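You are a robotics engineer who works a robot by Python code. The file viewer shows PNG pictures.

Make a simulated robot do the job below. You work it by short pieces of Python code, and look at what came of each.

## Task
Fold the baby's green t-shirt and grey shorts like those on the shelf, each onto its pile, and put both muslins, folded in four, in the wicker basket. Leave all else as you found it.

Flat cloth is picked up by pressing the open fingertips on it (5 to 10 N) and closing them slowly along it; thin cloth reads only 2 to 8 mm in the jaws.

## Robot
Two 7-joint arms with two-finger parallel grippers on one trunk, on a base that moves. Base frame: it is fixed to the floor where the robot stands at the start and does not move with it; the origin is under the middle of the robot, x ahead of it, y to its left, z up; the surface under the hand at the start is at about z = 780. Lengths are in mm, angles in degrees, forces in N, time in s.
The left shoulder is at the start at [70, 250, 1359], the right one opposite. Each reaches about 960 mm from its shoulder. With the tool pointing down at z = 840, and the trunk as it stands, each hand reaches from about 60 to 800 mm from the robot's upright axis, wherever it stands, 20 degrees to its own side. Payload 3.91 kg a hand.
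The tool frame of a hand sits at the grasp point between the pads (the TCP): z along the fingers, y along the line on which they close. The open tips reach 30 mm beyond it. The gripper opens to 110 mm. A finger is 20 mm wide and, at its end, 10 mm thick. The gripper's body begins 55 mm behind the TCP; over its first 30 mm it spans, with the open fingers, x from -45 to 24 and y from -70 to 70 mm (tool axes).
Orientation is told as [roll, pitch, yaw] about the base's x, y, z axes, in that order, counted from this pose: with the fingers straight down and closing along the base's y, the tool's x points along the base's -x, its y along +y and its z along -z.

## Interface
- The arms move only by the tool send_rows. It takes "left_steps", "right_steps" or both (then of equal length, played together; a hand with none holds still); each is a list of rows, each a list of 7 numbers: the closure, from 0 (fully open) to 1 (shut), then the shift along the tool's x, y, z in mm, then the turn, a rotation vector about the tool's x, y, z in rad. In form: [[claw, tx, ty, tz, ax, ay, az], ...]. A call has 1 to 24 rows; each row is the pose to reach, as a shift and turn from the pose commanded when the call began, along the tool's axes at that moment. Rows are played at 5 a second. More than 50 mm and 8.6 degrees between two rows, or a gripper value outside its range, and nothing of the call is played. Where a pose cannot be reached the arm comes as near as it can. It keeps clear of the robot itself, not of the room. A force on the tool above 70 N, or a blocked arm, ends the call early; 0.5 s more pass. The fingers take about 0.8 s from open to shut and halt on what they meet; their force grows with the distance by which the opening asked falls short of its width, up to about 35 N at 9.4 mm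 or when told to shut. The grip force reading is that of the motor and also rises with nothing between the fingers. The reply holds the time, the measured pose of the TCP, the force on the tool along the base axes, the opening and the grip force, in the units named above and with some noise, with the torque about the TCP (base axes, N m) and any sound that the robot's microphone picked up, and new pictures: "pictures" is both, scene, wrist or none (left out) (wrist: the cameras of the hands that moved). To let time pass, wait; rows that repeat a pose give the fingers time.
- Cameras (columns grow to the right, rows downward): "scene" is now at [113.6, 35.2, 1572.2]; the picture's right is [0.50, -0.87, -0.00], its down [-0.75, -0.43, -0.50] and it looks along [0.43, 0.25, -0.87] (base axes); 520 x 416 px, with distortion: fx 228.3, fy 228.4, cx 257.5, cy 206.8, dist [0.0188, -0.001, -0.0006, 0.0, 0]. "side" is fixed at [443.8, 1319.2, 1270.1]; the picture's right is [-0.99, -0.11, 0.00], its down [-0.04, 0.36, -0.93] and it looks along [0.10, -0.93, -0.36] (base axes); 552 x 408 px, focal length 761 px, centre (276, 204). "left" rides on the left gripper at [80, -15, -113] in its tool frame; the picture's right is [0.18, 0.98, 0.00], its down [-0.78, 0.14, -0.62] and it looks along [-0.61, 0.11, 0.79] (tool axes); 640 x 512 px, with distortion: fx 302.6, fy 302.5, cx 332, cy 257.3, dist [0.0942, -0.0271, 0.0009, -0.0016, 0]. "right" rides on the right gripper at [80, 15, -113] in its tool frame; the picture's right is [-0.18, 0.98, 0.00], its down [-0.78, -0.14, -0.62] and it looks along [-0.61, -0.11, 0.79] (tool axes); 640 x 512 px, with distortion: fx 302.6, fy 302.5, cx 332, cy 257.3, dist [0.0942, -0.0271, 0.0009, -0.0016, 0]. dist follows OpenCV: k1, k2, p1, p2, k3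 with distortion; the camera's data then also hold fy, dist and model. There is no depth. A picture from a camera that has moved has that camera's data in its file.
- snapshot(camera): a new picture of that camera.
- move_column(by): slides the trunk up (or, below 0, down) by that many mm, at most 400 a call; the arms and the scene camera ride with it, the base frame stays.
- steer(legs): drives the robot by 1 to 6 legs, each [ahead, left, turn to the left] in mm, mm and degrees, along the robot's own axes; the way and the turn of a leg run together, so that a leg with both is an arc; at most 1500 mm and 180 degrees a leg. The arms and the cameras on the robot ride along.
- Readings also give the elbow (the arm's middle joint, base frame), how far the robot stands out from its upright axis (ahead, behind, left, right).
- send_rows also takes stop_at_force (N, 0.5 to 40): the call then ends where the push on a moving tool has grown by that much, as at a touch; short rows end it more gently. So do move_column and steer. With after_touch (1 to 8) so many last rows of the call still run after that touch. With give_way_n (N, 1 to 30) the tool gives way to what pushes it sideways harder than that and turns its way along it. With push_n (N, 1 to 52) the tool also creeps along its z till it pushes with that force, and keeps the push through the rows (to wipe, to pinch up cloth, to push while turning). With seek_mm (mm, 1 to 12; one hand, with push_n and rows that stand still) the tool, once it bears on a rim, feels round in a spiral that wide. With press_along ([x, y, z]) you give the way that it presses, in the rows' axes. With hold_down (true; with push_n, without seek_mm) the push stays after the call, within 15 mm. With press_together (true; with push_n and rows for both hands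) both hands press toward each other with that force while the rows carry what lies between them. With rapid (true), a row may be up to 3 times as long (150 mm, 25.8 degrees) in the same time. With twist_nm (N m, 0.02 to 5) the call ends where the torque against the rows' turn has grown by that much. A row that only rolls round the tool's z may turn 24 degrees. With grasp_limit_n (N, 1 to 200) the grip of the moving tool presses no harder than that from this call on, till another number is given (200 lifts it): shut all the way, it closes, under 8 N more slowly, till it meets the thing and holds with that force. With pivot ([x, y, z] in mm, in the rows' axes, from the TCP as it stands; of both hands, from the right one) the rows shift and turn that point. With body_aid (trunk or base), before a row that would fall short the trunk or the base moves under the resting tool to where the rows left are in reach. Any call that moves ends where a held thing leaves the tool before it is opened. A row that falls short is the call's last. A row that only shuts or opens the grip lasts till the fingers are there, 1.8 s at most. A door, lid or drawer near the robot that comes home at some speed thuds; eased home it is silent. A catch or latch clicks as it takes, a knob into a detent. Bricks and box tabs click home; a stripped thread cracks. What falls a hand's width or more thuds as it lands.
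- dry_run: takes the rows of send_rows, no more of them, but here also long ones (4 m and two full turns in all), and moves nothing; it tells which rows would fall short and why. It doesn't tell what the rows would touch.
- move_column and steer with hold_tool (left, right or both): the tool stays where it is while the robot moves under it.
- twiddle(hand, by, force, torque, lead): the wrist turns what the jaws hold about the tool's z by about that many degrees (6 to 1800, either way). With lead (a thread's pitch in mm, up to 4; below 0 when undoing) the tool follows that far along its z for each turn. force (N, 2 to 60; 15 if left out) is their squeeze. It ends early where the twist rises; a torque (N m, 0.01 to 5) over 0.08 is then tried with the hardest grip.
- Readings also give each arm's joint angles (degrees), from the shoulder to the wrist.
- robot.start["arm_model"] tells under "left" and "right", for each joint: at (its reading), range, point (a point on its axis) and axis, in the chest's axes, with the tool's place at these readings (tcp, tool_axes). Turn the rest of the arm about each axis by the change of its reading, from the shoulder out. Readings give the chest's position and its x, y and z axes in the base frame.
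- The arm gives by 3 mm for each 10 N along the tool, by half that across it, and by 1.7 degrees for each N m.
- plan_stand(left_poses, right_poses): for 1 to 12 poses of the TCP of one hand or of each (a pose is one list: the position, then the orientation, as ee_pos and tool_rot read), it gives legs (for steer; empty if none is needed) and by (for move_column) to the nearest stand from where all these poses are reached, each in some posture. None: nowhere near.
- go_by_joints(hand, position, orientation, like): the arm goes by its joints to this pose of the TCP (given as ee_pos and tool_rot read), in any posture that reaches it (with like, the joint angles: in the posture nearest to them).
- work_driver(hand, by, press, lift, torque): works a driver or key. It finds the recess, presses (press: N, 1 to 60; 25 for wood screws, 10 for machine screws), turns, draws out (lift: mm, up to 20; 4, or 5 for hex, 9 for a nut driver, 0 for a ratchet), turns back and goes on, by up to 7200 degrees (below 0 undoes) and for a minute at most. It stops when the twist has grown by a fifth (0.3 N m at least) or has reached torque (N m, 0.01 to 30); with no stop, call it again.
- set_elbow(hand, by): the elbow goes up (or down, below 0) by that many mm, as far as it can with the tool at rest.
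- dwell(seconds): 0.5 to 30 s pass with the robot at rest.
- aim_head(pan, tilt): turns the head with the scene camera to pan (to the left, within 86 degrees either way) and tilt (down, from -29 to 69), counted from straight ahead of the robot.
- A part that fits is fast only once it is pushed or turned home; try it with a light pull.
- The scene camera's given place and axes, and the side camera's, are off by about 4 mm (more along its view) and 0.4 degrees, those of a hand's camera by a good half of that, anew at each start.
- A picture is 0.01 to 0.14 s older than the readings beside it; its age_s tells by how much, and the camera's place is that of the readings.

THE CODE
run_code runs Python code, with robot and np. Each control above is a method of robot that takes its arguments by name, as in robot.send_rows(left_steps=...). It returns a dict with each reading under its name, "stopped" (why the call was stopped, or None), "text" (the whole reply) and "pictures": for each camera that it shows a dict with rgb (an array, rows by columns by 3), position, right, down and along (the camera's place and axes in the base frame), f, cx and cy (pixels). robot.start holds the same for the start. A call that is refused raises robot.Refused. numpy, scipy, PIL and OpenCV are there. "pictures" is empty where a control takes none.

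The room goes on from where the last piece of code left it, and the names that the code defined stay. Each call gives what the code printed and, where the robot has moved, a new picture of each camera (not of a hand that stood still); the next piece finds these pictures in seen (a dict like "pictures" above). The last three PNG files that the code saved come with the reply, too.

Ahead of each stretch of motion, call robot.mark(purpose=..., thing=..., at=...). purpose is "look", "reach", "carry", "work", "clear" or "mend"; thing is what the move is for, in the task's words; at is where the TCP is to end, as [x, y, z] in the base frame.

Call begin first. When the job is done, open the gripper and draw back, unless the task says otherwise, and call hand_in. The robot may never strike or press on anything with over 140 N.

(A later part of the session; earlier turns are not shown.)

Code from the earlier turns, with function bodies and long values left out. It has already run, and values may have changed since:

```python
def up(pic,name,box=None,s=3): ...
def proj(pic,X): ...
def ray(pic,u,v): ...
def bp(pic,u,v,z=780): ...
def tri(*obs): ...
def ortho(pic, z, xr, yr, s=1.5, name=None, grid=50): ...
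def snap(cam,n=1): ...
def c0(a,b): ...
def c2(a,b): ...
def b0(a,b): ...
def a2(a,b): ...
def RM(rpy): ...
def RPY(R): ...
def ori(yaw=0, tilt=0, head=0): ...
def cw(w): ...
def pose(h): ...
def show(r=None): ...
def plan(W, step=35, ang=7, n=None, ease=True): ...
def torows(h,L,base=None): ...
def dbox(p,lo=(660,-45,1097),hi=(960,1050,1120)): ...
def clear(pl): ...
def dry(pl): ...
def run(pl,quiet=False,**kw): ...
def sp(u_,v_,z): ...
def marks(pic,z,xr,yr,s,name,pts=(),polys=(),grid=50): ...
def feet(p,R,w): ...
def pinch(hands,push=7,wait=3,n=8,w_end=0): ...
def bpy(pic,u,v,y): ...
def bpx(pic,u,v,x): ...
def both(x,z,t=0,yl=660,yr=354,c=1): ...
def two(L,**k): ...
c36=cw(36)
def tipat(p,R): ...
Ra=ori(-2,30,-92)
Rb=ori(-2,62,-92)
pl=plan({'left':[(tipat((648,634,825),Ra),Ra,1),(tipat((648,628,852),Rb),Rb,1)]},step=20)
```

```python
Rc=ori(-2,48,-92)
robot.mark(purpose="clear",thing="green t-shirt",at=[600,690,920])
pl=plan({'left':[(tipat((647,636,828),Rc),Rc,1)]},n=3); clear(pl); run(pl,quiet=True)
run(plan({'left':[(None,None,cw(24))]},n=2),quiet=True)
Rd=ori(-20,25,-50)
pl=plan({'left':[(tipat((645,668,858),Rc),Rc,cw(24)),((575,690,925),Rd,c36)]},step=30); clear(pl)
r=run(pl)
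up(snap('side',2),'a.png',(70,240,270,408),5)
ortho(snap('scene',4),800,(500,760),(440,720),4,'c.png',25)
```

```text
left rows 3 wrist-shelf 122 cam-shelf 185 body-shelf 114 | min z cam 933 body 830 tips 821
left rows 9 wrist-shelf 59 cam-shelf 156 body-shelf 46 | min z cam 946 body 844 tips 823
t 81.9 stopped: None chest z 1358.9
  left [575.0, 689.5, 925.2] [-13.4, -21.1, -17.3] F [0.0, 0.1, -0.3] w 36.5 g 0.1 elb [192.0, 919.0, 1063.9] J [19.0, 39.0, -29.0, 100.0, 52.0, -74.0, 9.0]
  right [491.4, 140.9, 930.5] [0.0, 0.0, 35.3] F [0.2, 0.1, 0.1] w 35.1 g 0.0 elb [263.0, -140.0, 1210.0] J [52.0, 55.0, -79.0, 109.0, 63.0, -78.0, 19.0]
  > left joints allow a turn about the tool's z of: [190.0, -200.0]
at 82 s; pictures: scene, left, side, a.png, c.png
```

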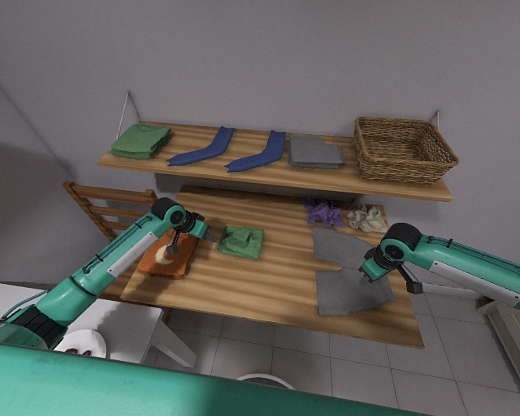

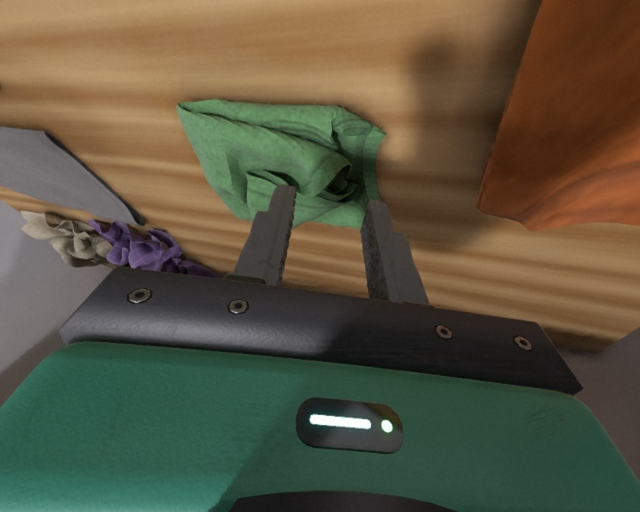

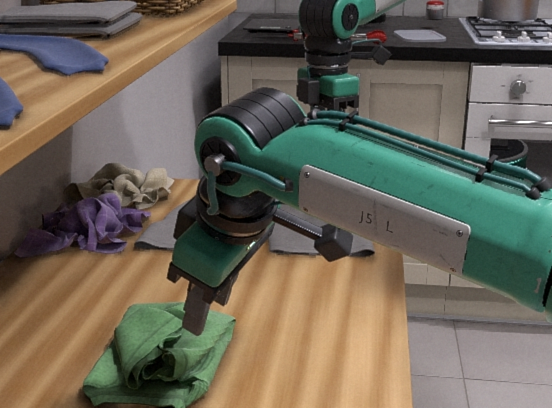

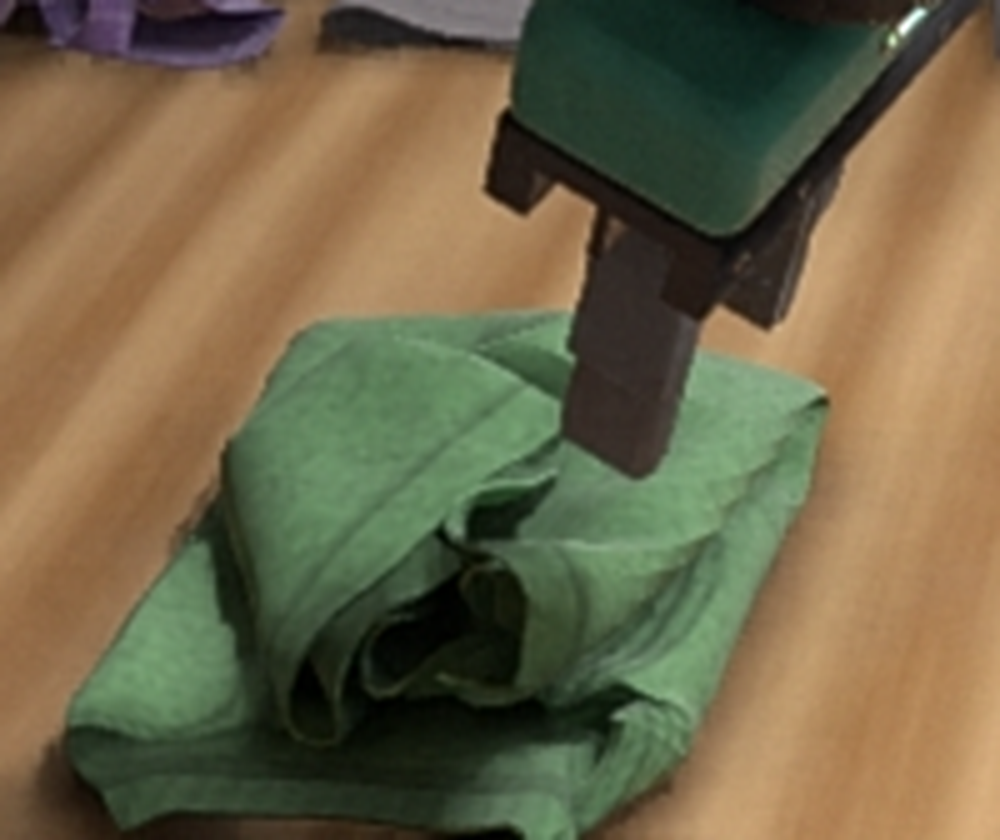

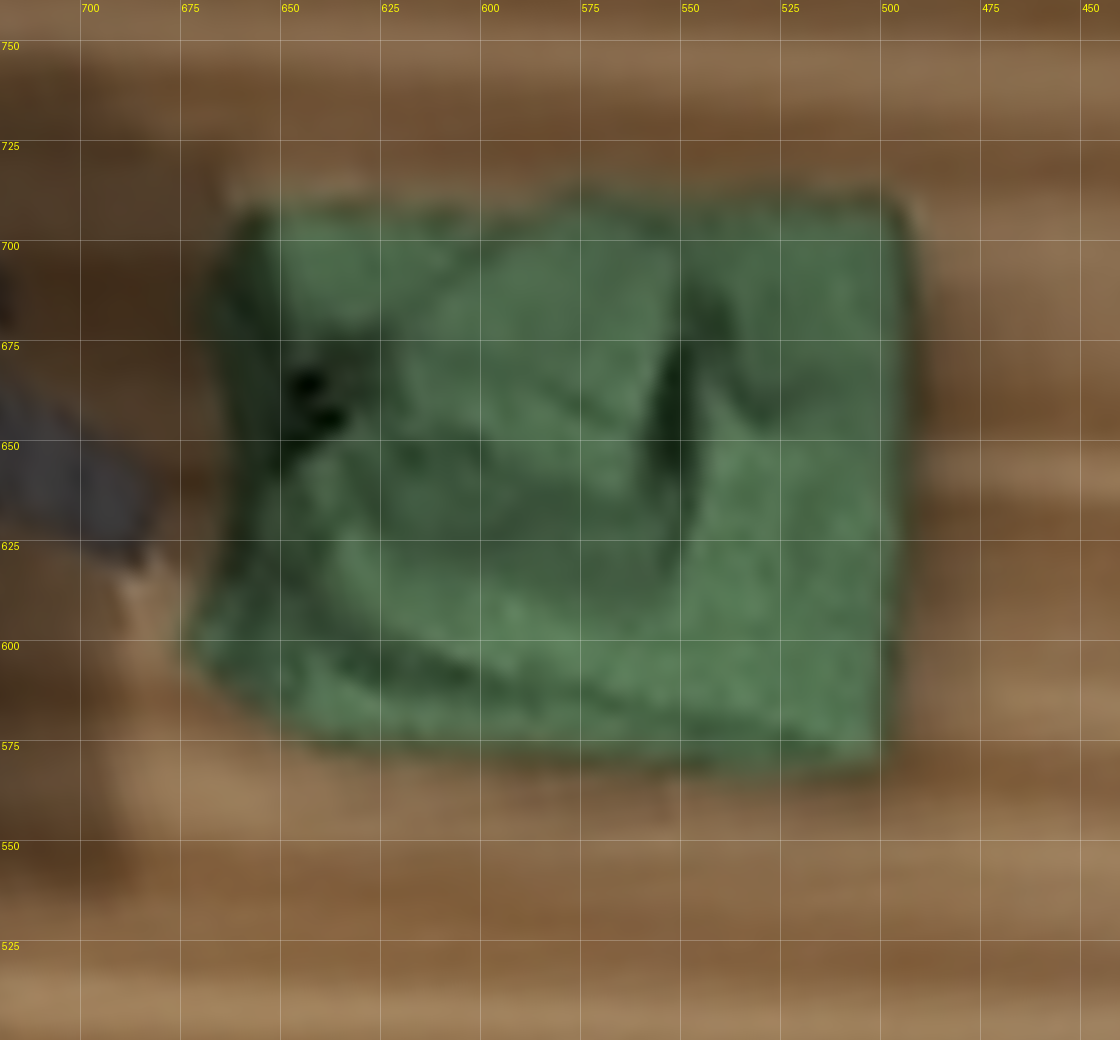

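```python
Ll=snap('left',3); Dd=snap('side',3); Ss=snap('scene',6)
up(Ll,'a.png',(165,85,405,245),6)
up(Ss,'b.png',(205,212,280,268),16)
up(Dd,'c.png',(75,295,245,408),8)
```

```text
at 82 s; pictures: a.png, b.png, c.png
```

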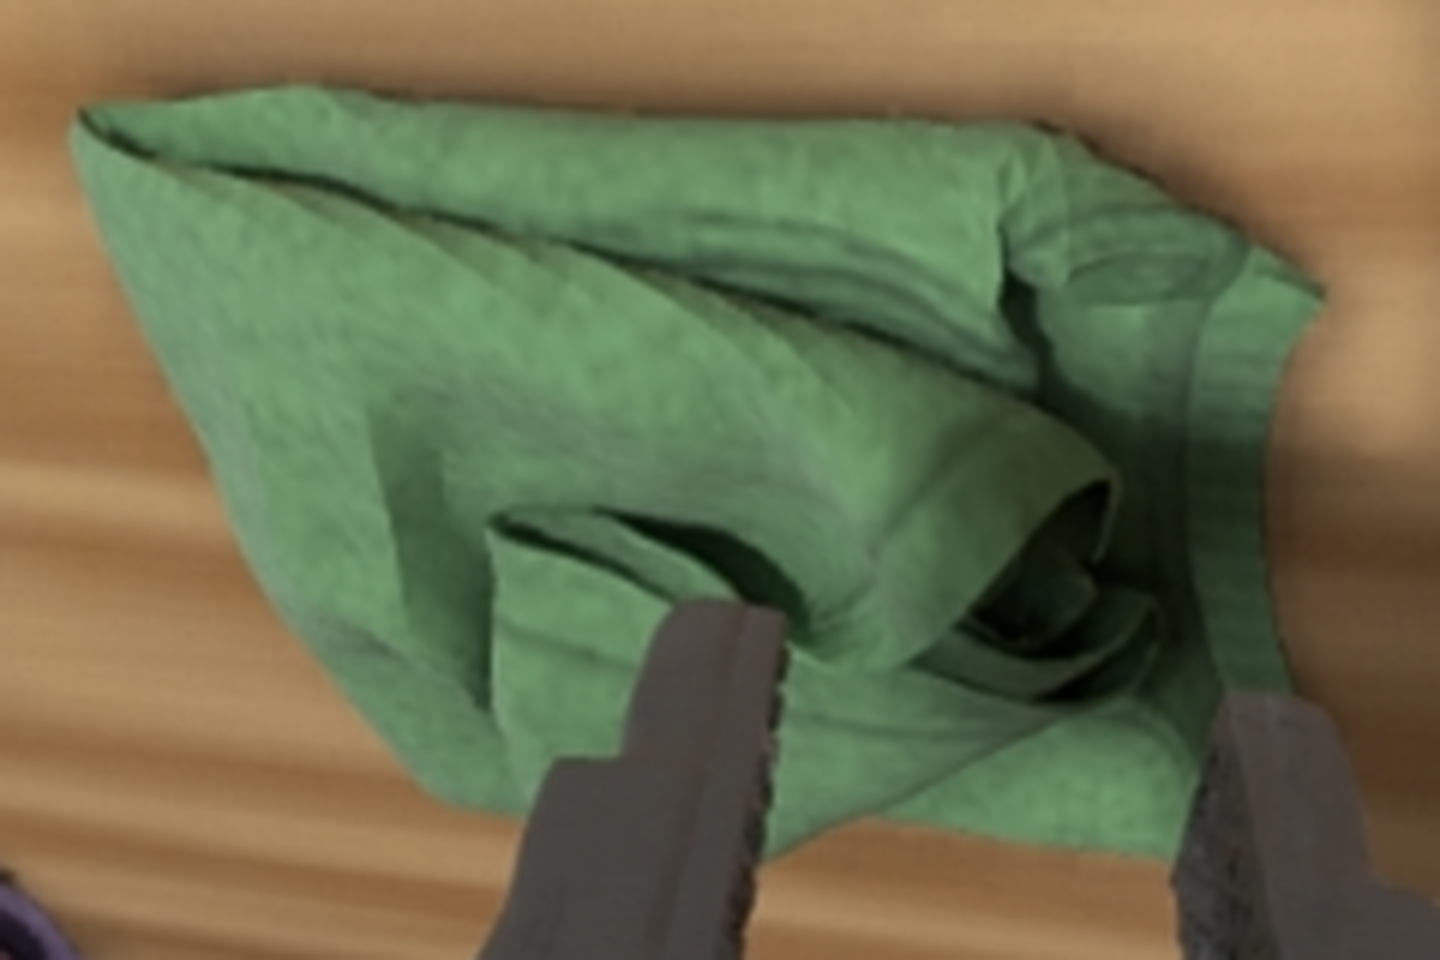

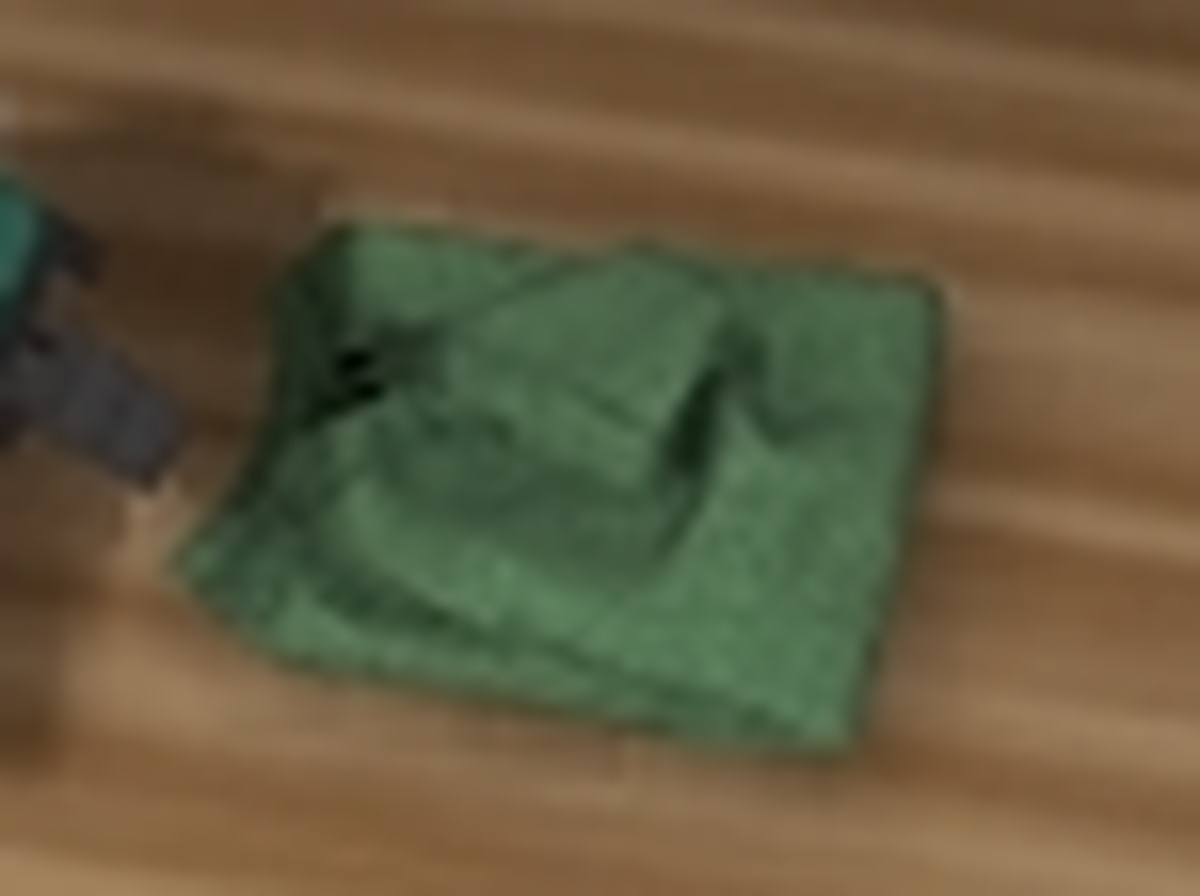

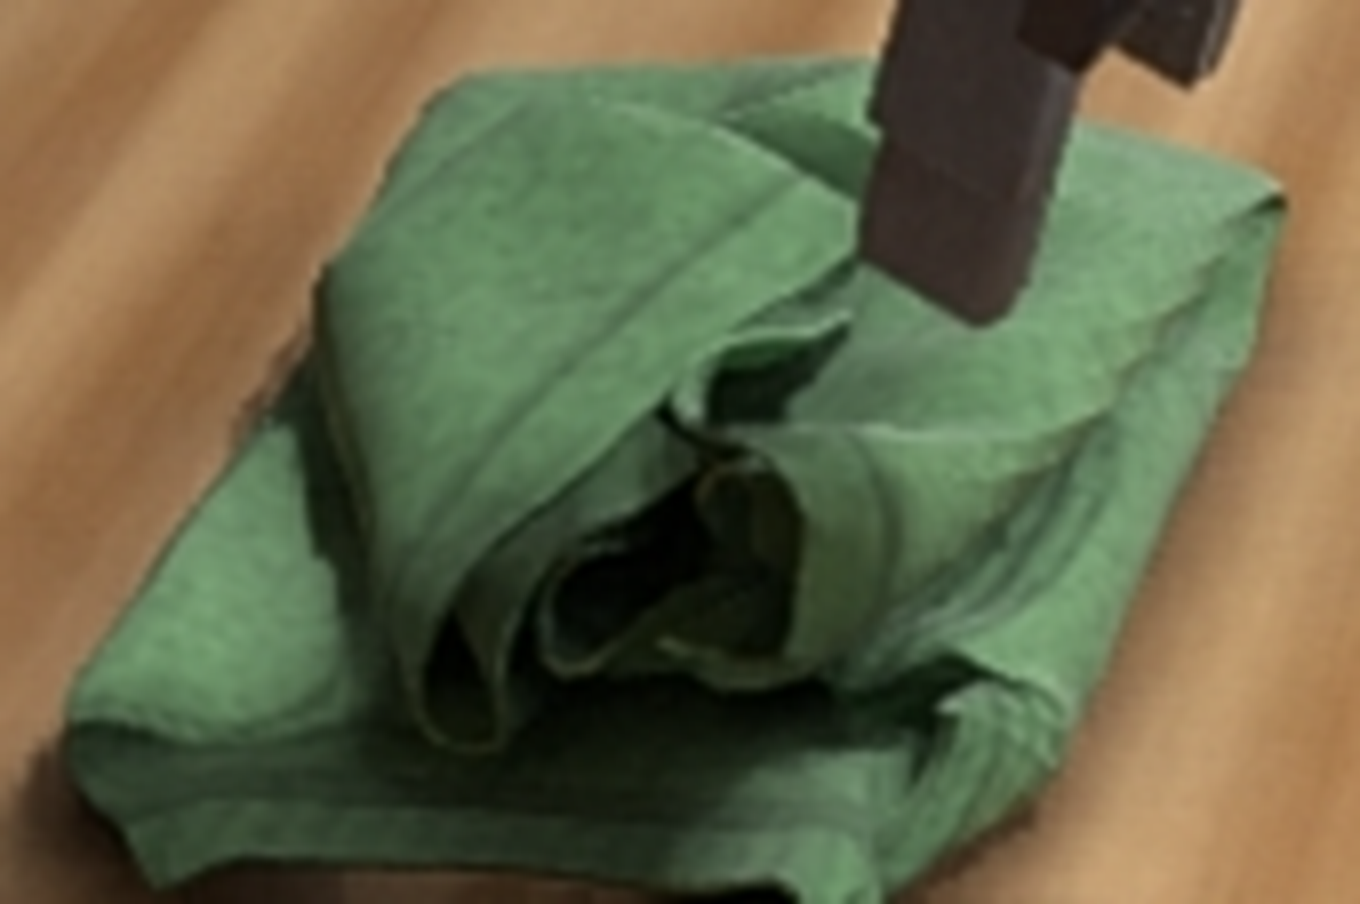

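```python
print(tri((Ll,247,172),(Ss,245,242.6)), tri((Ll,247,172),(Ss,246,246.5)), tri((Ll,247,202.5),(Dd,165,310)))
print(tri((Ll,165+1112/6,85+480/6),(Dd,75+790/8,295+660/8)), tri((Ll,165+1060/6,85+705/6),(Dd,75+415/8,295+690/8)), tri((Ll,165+870/6,85+560/6),(Dd,75+860/8,295+435/8)))
def guard(pl,lim=64):
    for h,L in pl.items():
        sy=-15 if h=='left' else 15
        w=min(dbox(q-190*Q[:,2]) for q,Q,c in L); cm=min(dbox(q+Q@[80,sy,-113]) for q,Q,c in L)
        b=min(dbox(q+Q@[x,y,z]) for q,Q,c in L for x in(-45,24) for y in(-70,0,70) for z in(-55,-120))
        assert w>=lim and cm>35 and b>12,(h,w,cm,b)
def go(W,chk=False,quiet=False,step=35,ang=7,n=None,lim=64,**kw):
    pl=plan(W,step=step,ang=ang,n=n); guard(pl,lim)
    if chk: dry(pl)
    return run(pl,quiet=quiet,**kw)
robot.mark(purpose="mend",thing="green t-shirt",at=[618,560,885])
r=go({'left':[((585,620,915),ori(-10,20,-10),cw(40)),((612,560,885),ori(0,14),cw(44))]})
L2=snap('left',2)
up(L2,'a.png',(150,20,560,300),3.4)
up(snap('side',2),'c.png',(75,285,245,408),7)
```

```text
(array([629.2, 558.9, 810. ]), [2.0, 2.0]) (array([625.1, 554.9, 803.2]), [9.8, 9.8]) (array([655.6, 554.2, 831. ]), [4.1, 4.1])
(array([620.6, 661.1, 814.8]), [2.5, 2.5]) (array([681.3, 637.4, 792.4]), [0.5, 0.5]) (array([617.7, 633.6, 832.9]), [1.2, 1.2])
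t 83.6 stopped: None chest z 1359.0
  left [611.6, 559.5, 885.6] [0.1, -14.0, 0.1] F [-0.2, -0.2, 0.5] w 43.5 g 0.1 elb [266.9, 779.9, 1025.9] J [28.0, 17.0, -40.0, 88.0, 22.0, -89.0, 38.0]
  right [491.1, 140.3, 930.5] [0.1, 0.0, 35.3] F [-0.1, 0.4, 0.0] w 35.1 g 0.1 elb [263.0, -139.9, 1210.8] J [52.0, 55.0, -79.0, 109.0, 63.0, -78.0, 19.0]
  > left joints allow a turn about the tool's z of: [250.0, -130.0]
at 84 s; pictures: scene, left, side, a.png, c.png
```

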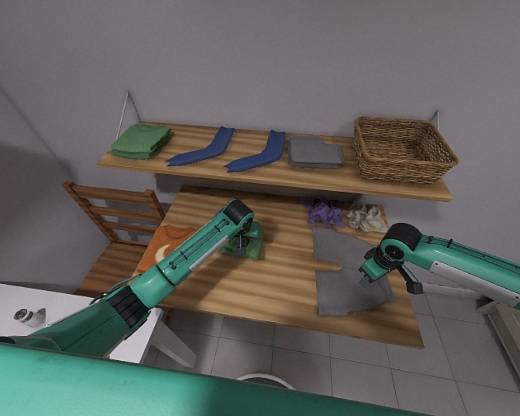

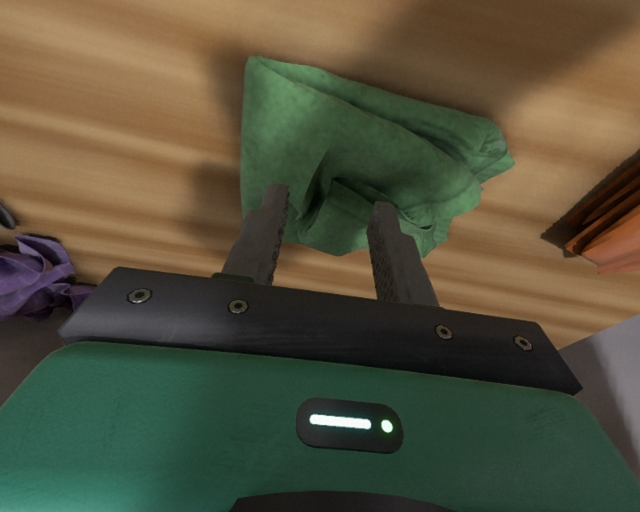

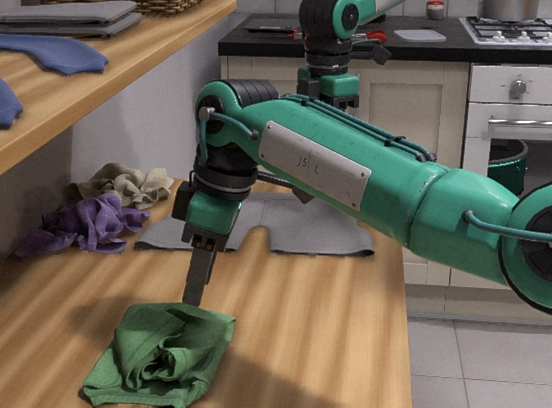

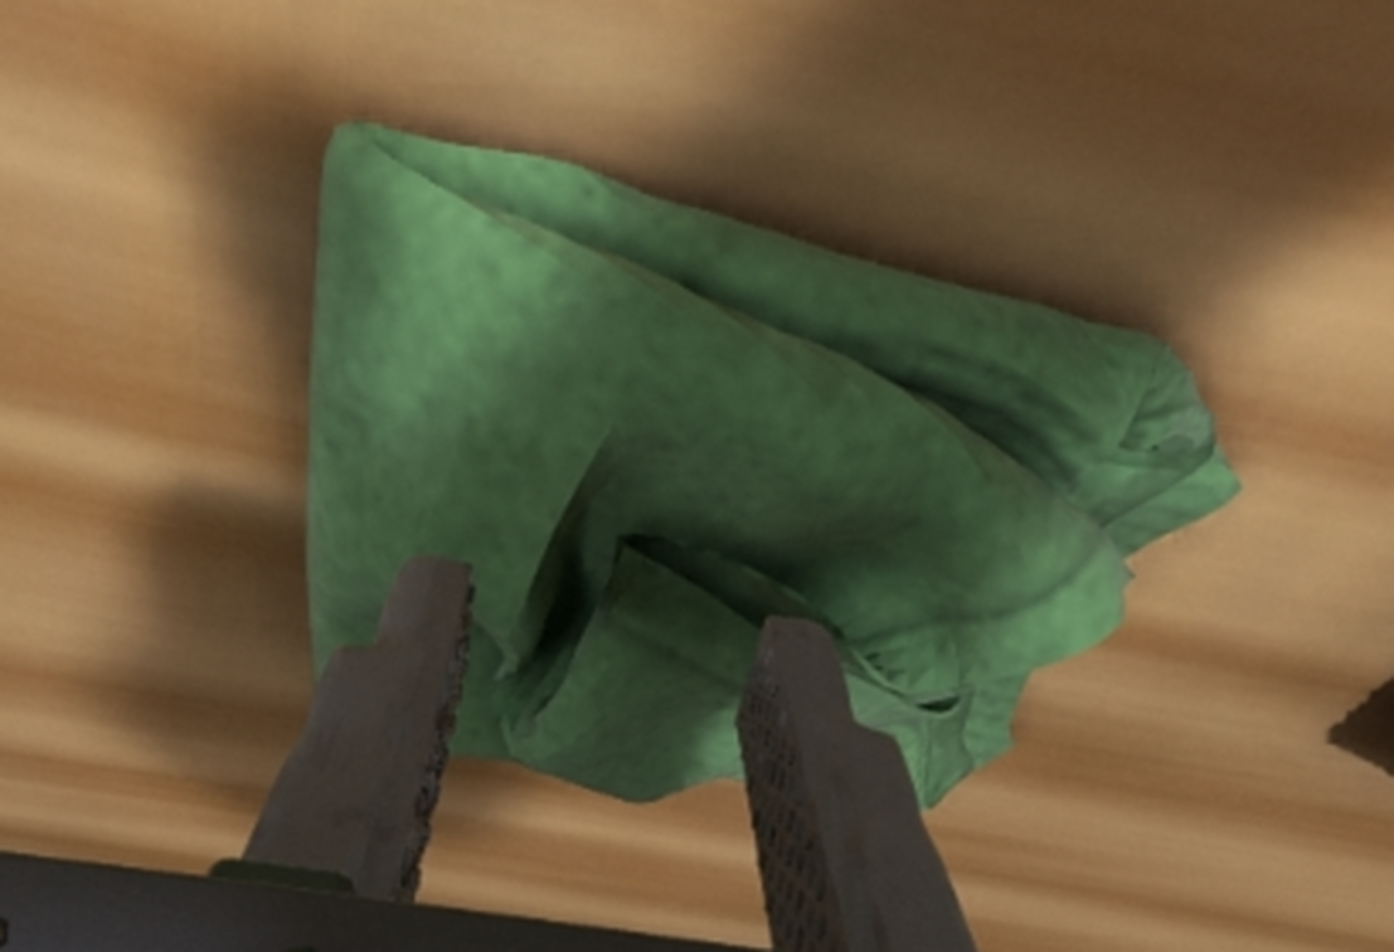

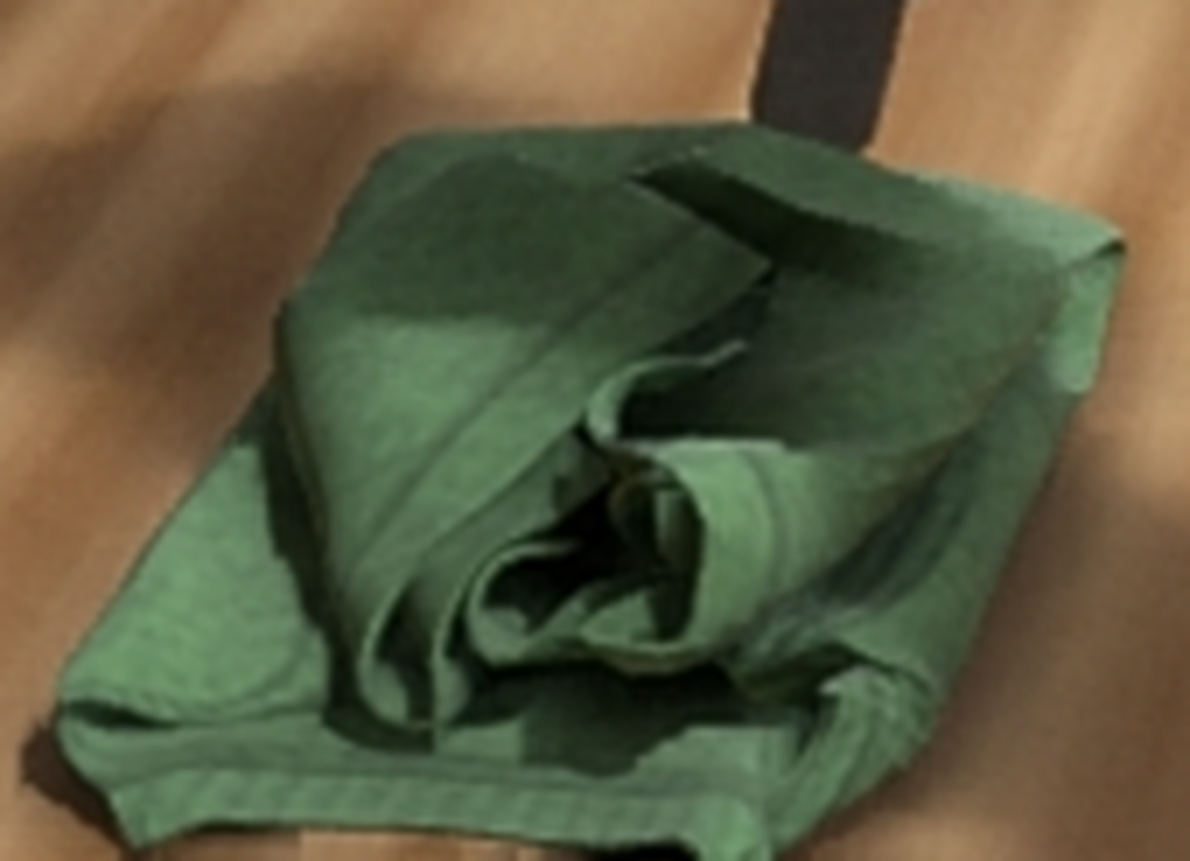

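```python
Dd=snap('side',2)
f2=lambda a,b:(L2,150+a/3.4-.35,20+b/3.4-.35); f1=lambda a,b:(Ll,165+a/6-.42,85+b/6-.42); fd=lambda a,b:(Dd,75+a/7-.43,285+b/7-.43)
print('T',tri(f2(622,540),f1(492,522),fd(770,265)),tri(f2(622,540),f1(492,522)))
print('lower layer corner',tri(f2(715,552),f1(600,512),fd(745,345)))
print('ridge end',tri(f2(610,432),f1(372,425)),'ridge top',tri(f2(505,672),f1(410,635)))
print('near fold corner',tri(f2(345,125),f1(82,112),fd(1122,245)))
print('ear root',tri(f2(645,800),fd(285,310)))
marks(L2,812,(560,740),(470,700),5,'a.png',grid=25)
```

```text
T (array([629.8, 559.1, 816.8]), [3.0, 4.2, 6.7]) (array([630.1, 559.4, 811.5]), [0.0, 0.0])
lower layer corner (array([630.3, 577.3, 813.5]), [2.0, 3.9, 5.8])
ridge end (array([607. , 553.3, 816.6]), [1.6, 1.6]) ridge top (array([649.3, 540.7, 824.8]), [5.4, 5.4])
near fold corner (array([579.3, 507. , 795.1]), [2.0, 4.8, 6.0])
ear root (array([708. , 577.8, 816.8]), [4.4, 4.4])
at 84 s; pictures: a.png
```

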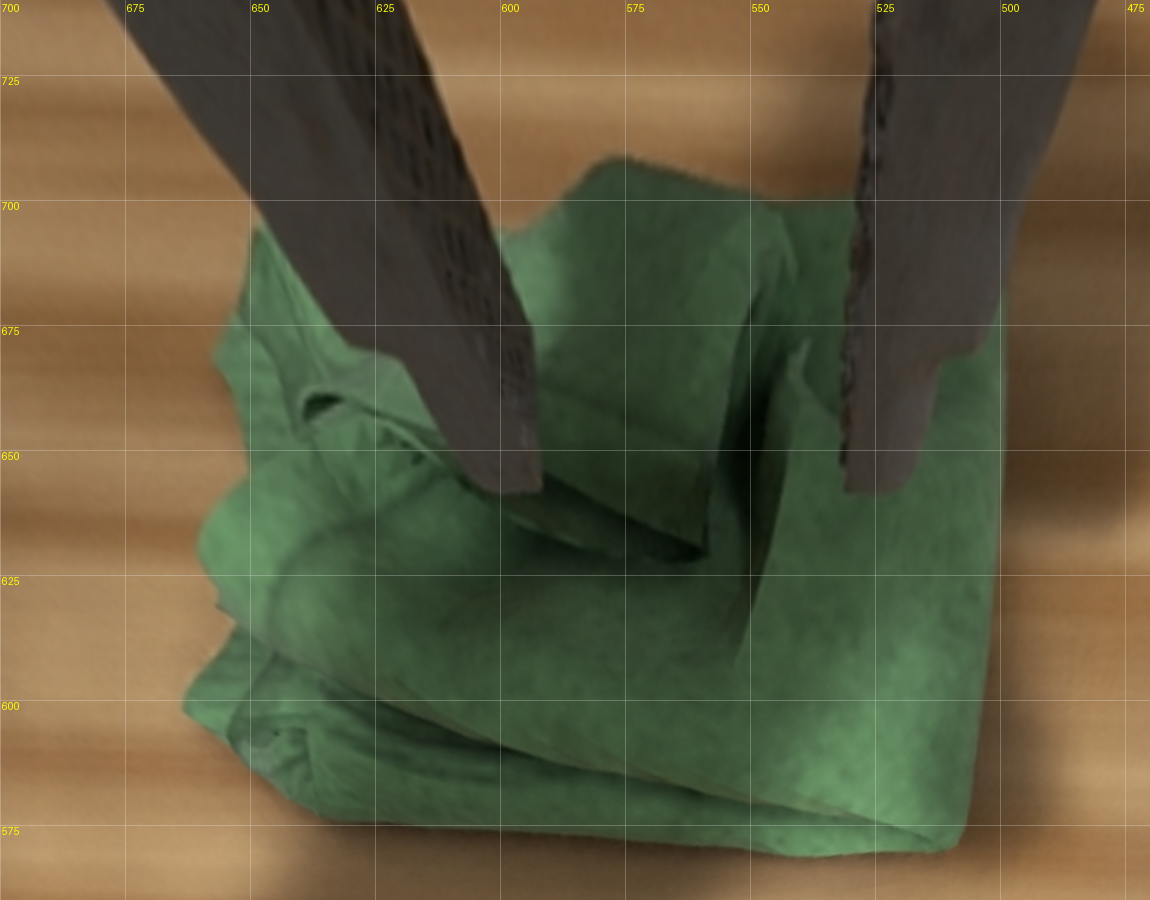

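```python
Ra=ori(-90,6); Rb=ori(-70,12)
robot.mark(purpose="mend",thing="green t-shirt",at=[637,571,836])
go({'left':[(tipat((632,570,848),Rb),Rb,cw(40)),(tipat((639,571,828),Ra),Ra,cw(40)),(tipat((640,571,805),Ra),Ra,cw(40))]},quiet=True,step=25)
go({'left':[(None,None,1)]},n=6,quiet=True)
Rc=ori(-90,20)
r=go({'left':[(tipat((650,580,845),Rc),Rc,1)]},step=15)
up(snap('left',2),'a.png',(150,20,560,300),3.4)
up(snap('side',2),'c.png',(75,265,245,408),7)
```

```text
t 90.8 stopped: None chest z 1358.5
  left [640.2, 580.3, 872.5] [19.8, 0.1, -90.0] F [0.3, -0.4, -0.6] w 2.7 g 35.4 elb [316.0, 846.0, 1090.9] J [41.0, 27.0, -63.0, 85.0, 33.0, -73.0, -39.0]
  right [491.3, 140.3, 930.4] [0.1, 0.0, 35.3] F [0.2, 0.3, 0.1] w 35.1 g 0.1 elb [263.1, -141.2, 1210.1] J [52.0, 55.0, -78.0, 109.0, 63.0, -78.0, 19.0]
  > left joints allow a turn about the tool's z of: [170.0, -210.0]
at 91 s; pictures: scene, left, side, a.png, c.png
```

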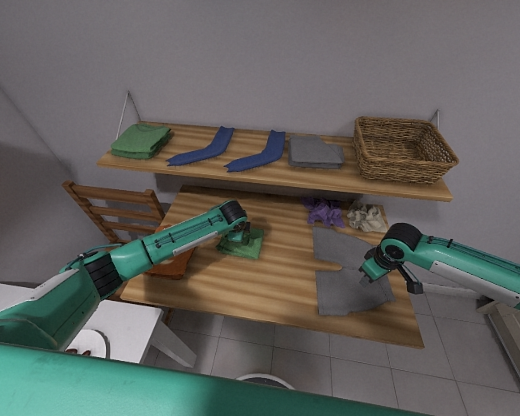

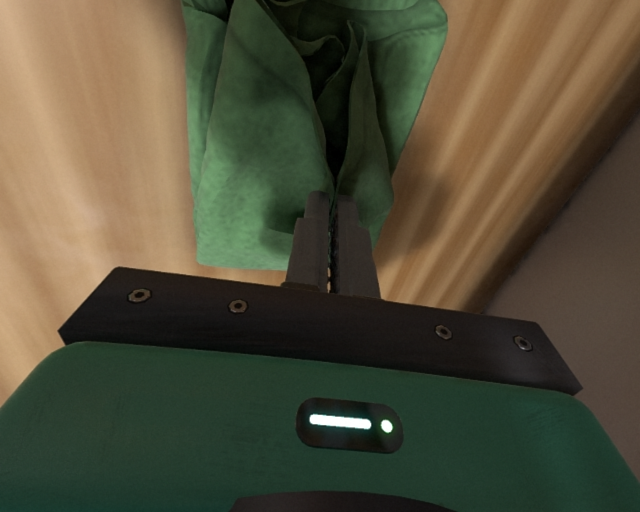

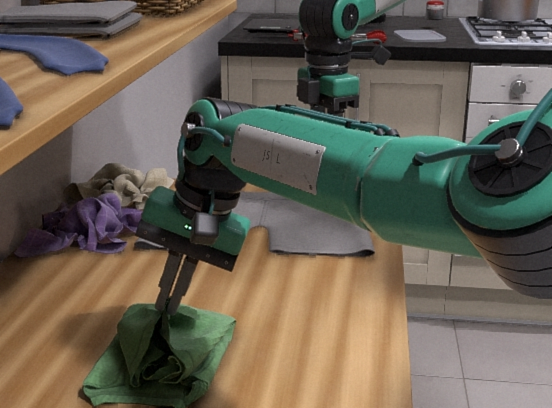

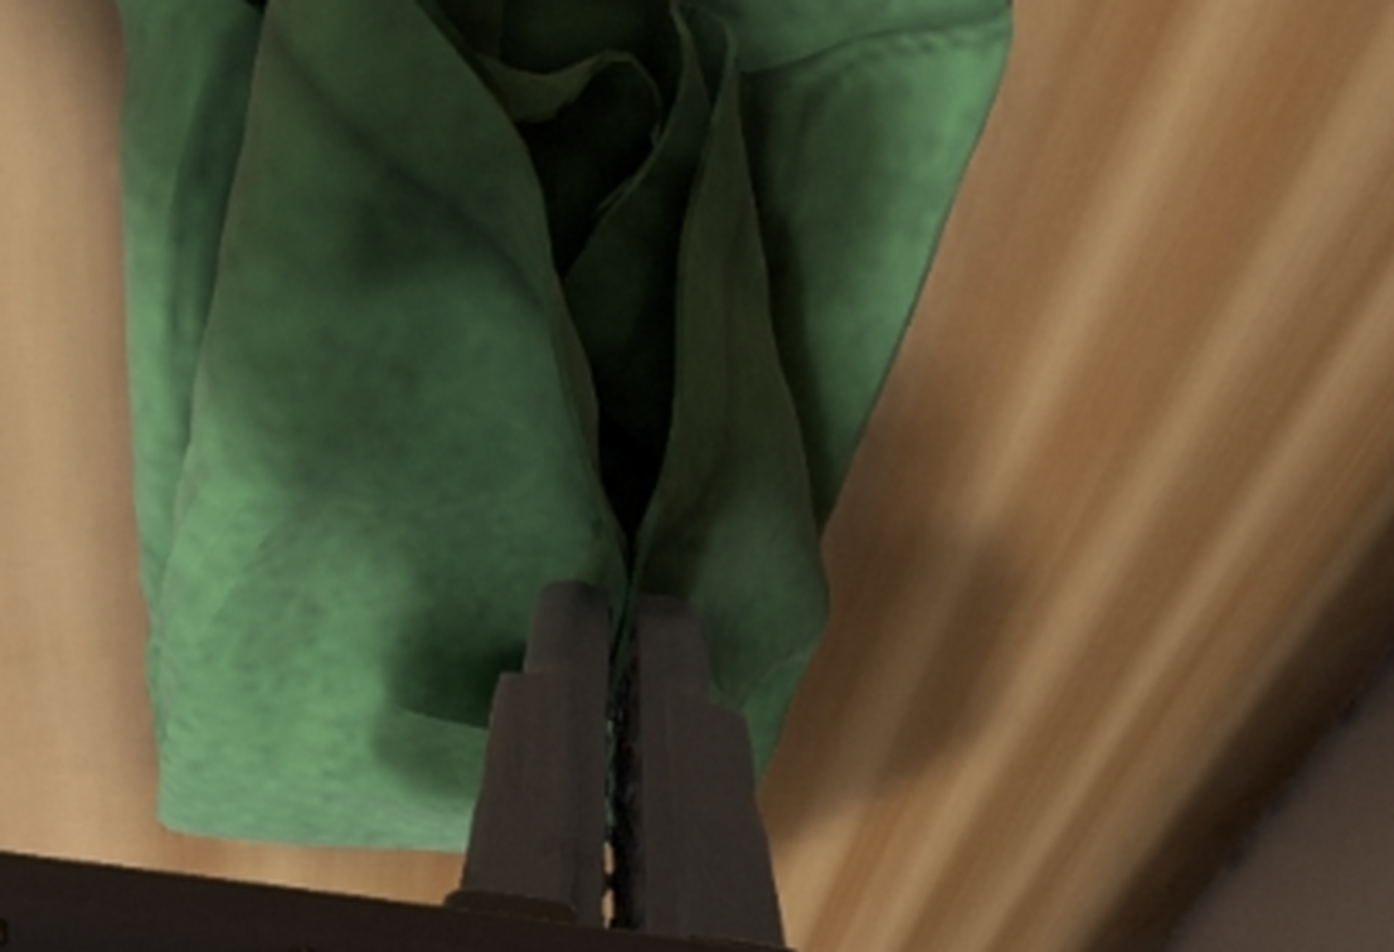

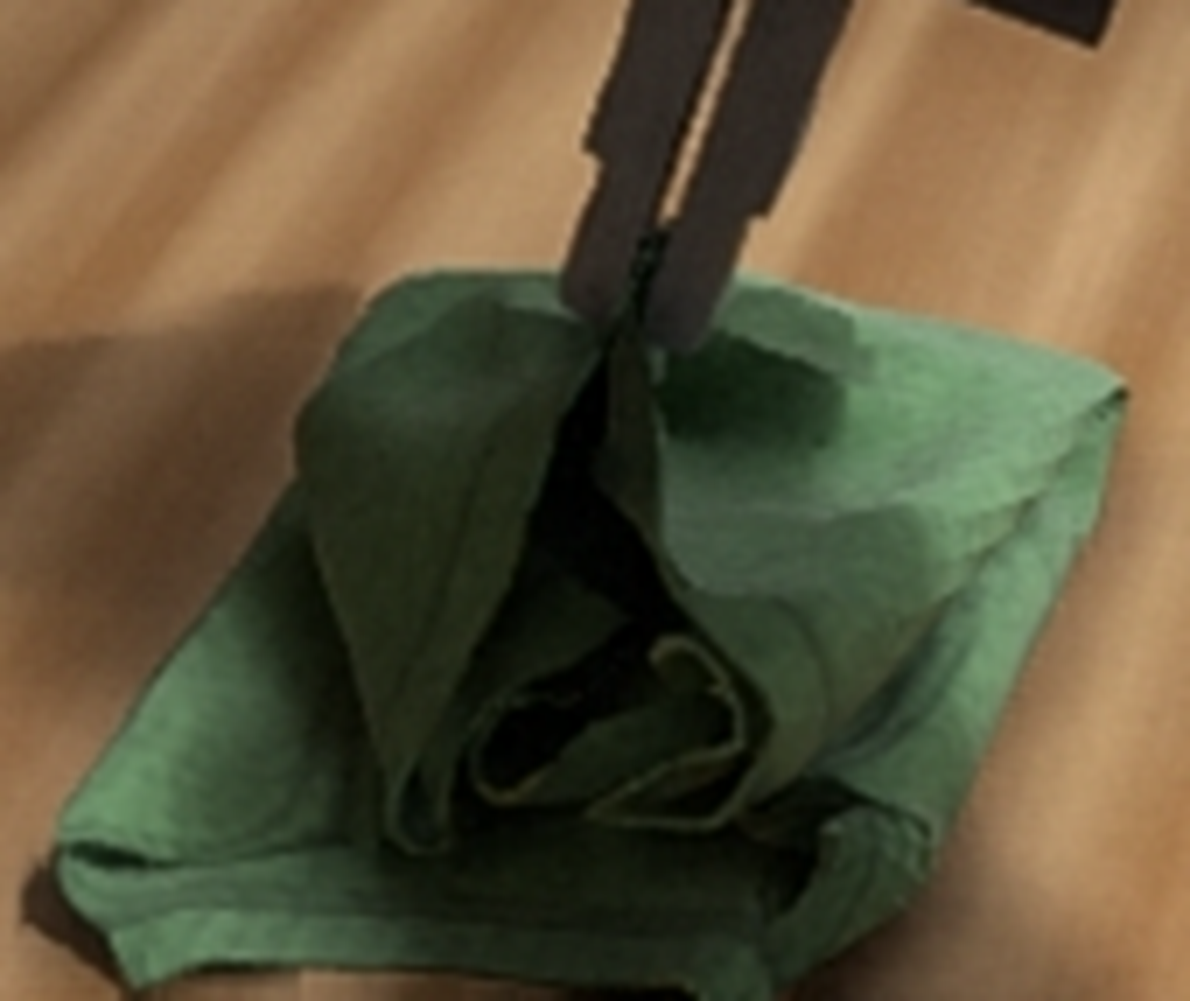

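```python
Rc=ori(-90,24)
r=go({'left':[(tipat((684,620,848),Rc),Rc,1),(tipat((712,650,822),Rc),Rc,1)]},step=18)
up(snap('left',2),'a.png',(100,20,560,300),3)
up(snap('side',2),'c.png',(55,265,245,408),7)
ortho(snap('scene',4),805,(520,780),(440,720),4,'b.png',25)
```

```text
t 92.5 stopped: None chest z 1358.5
  left [699.2, 650.0, 849.0] [24.1, -0.1, -90.1] F [-0.1, -0.1, 0.2] w 2.7 g 35.3 elb [319.0, 856.2, 1100.9] J [42.0, 29.0, -61.0, 73.0, 34.0, -61.0, -48.0]
  right [491.2, 140.6, 930.5] [0.0, 0.0, 35.3] F [0.2, 0.1, 0.0] w 35.1 g 0.1 elb [263.1, -141.2, 1210.1] J [52.0, 55.0, -78.0, 109.0, 63.0, -78.0, 19.0]
  > left joints allow a turn about the tool's z of: [160.0, -250.0]
at 96 s; pictures: scene, left, side, a.png, c.png, b.png
```

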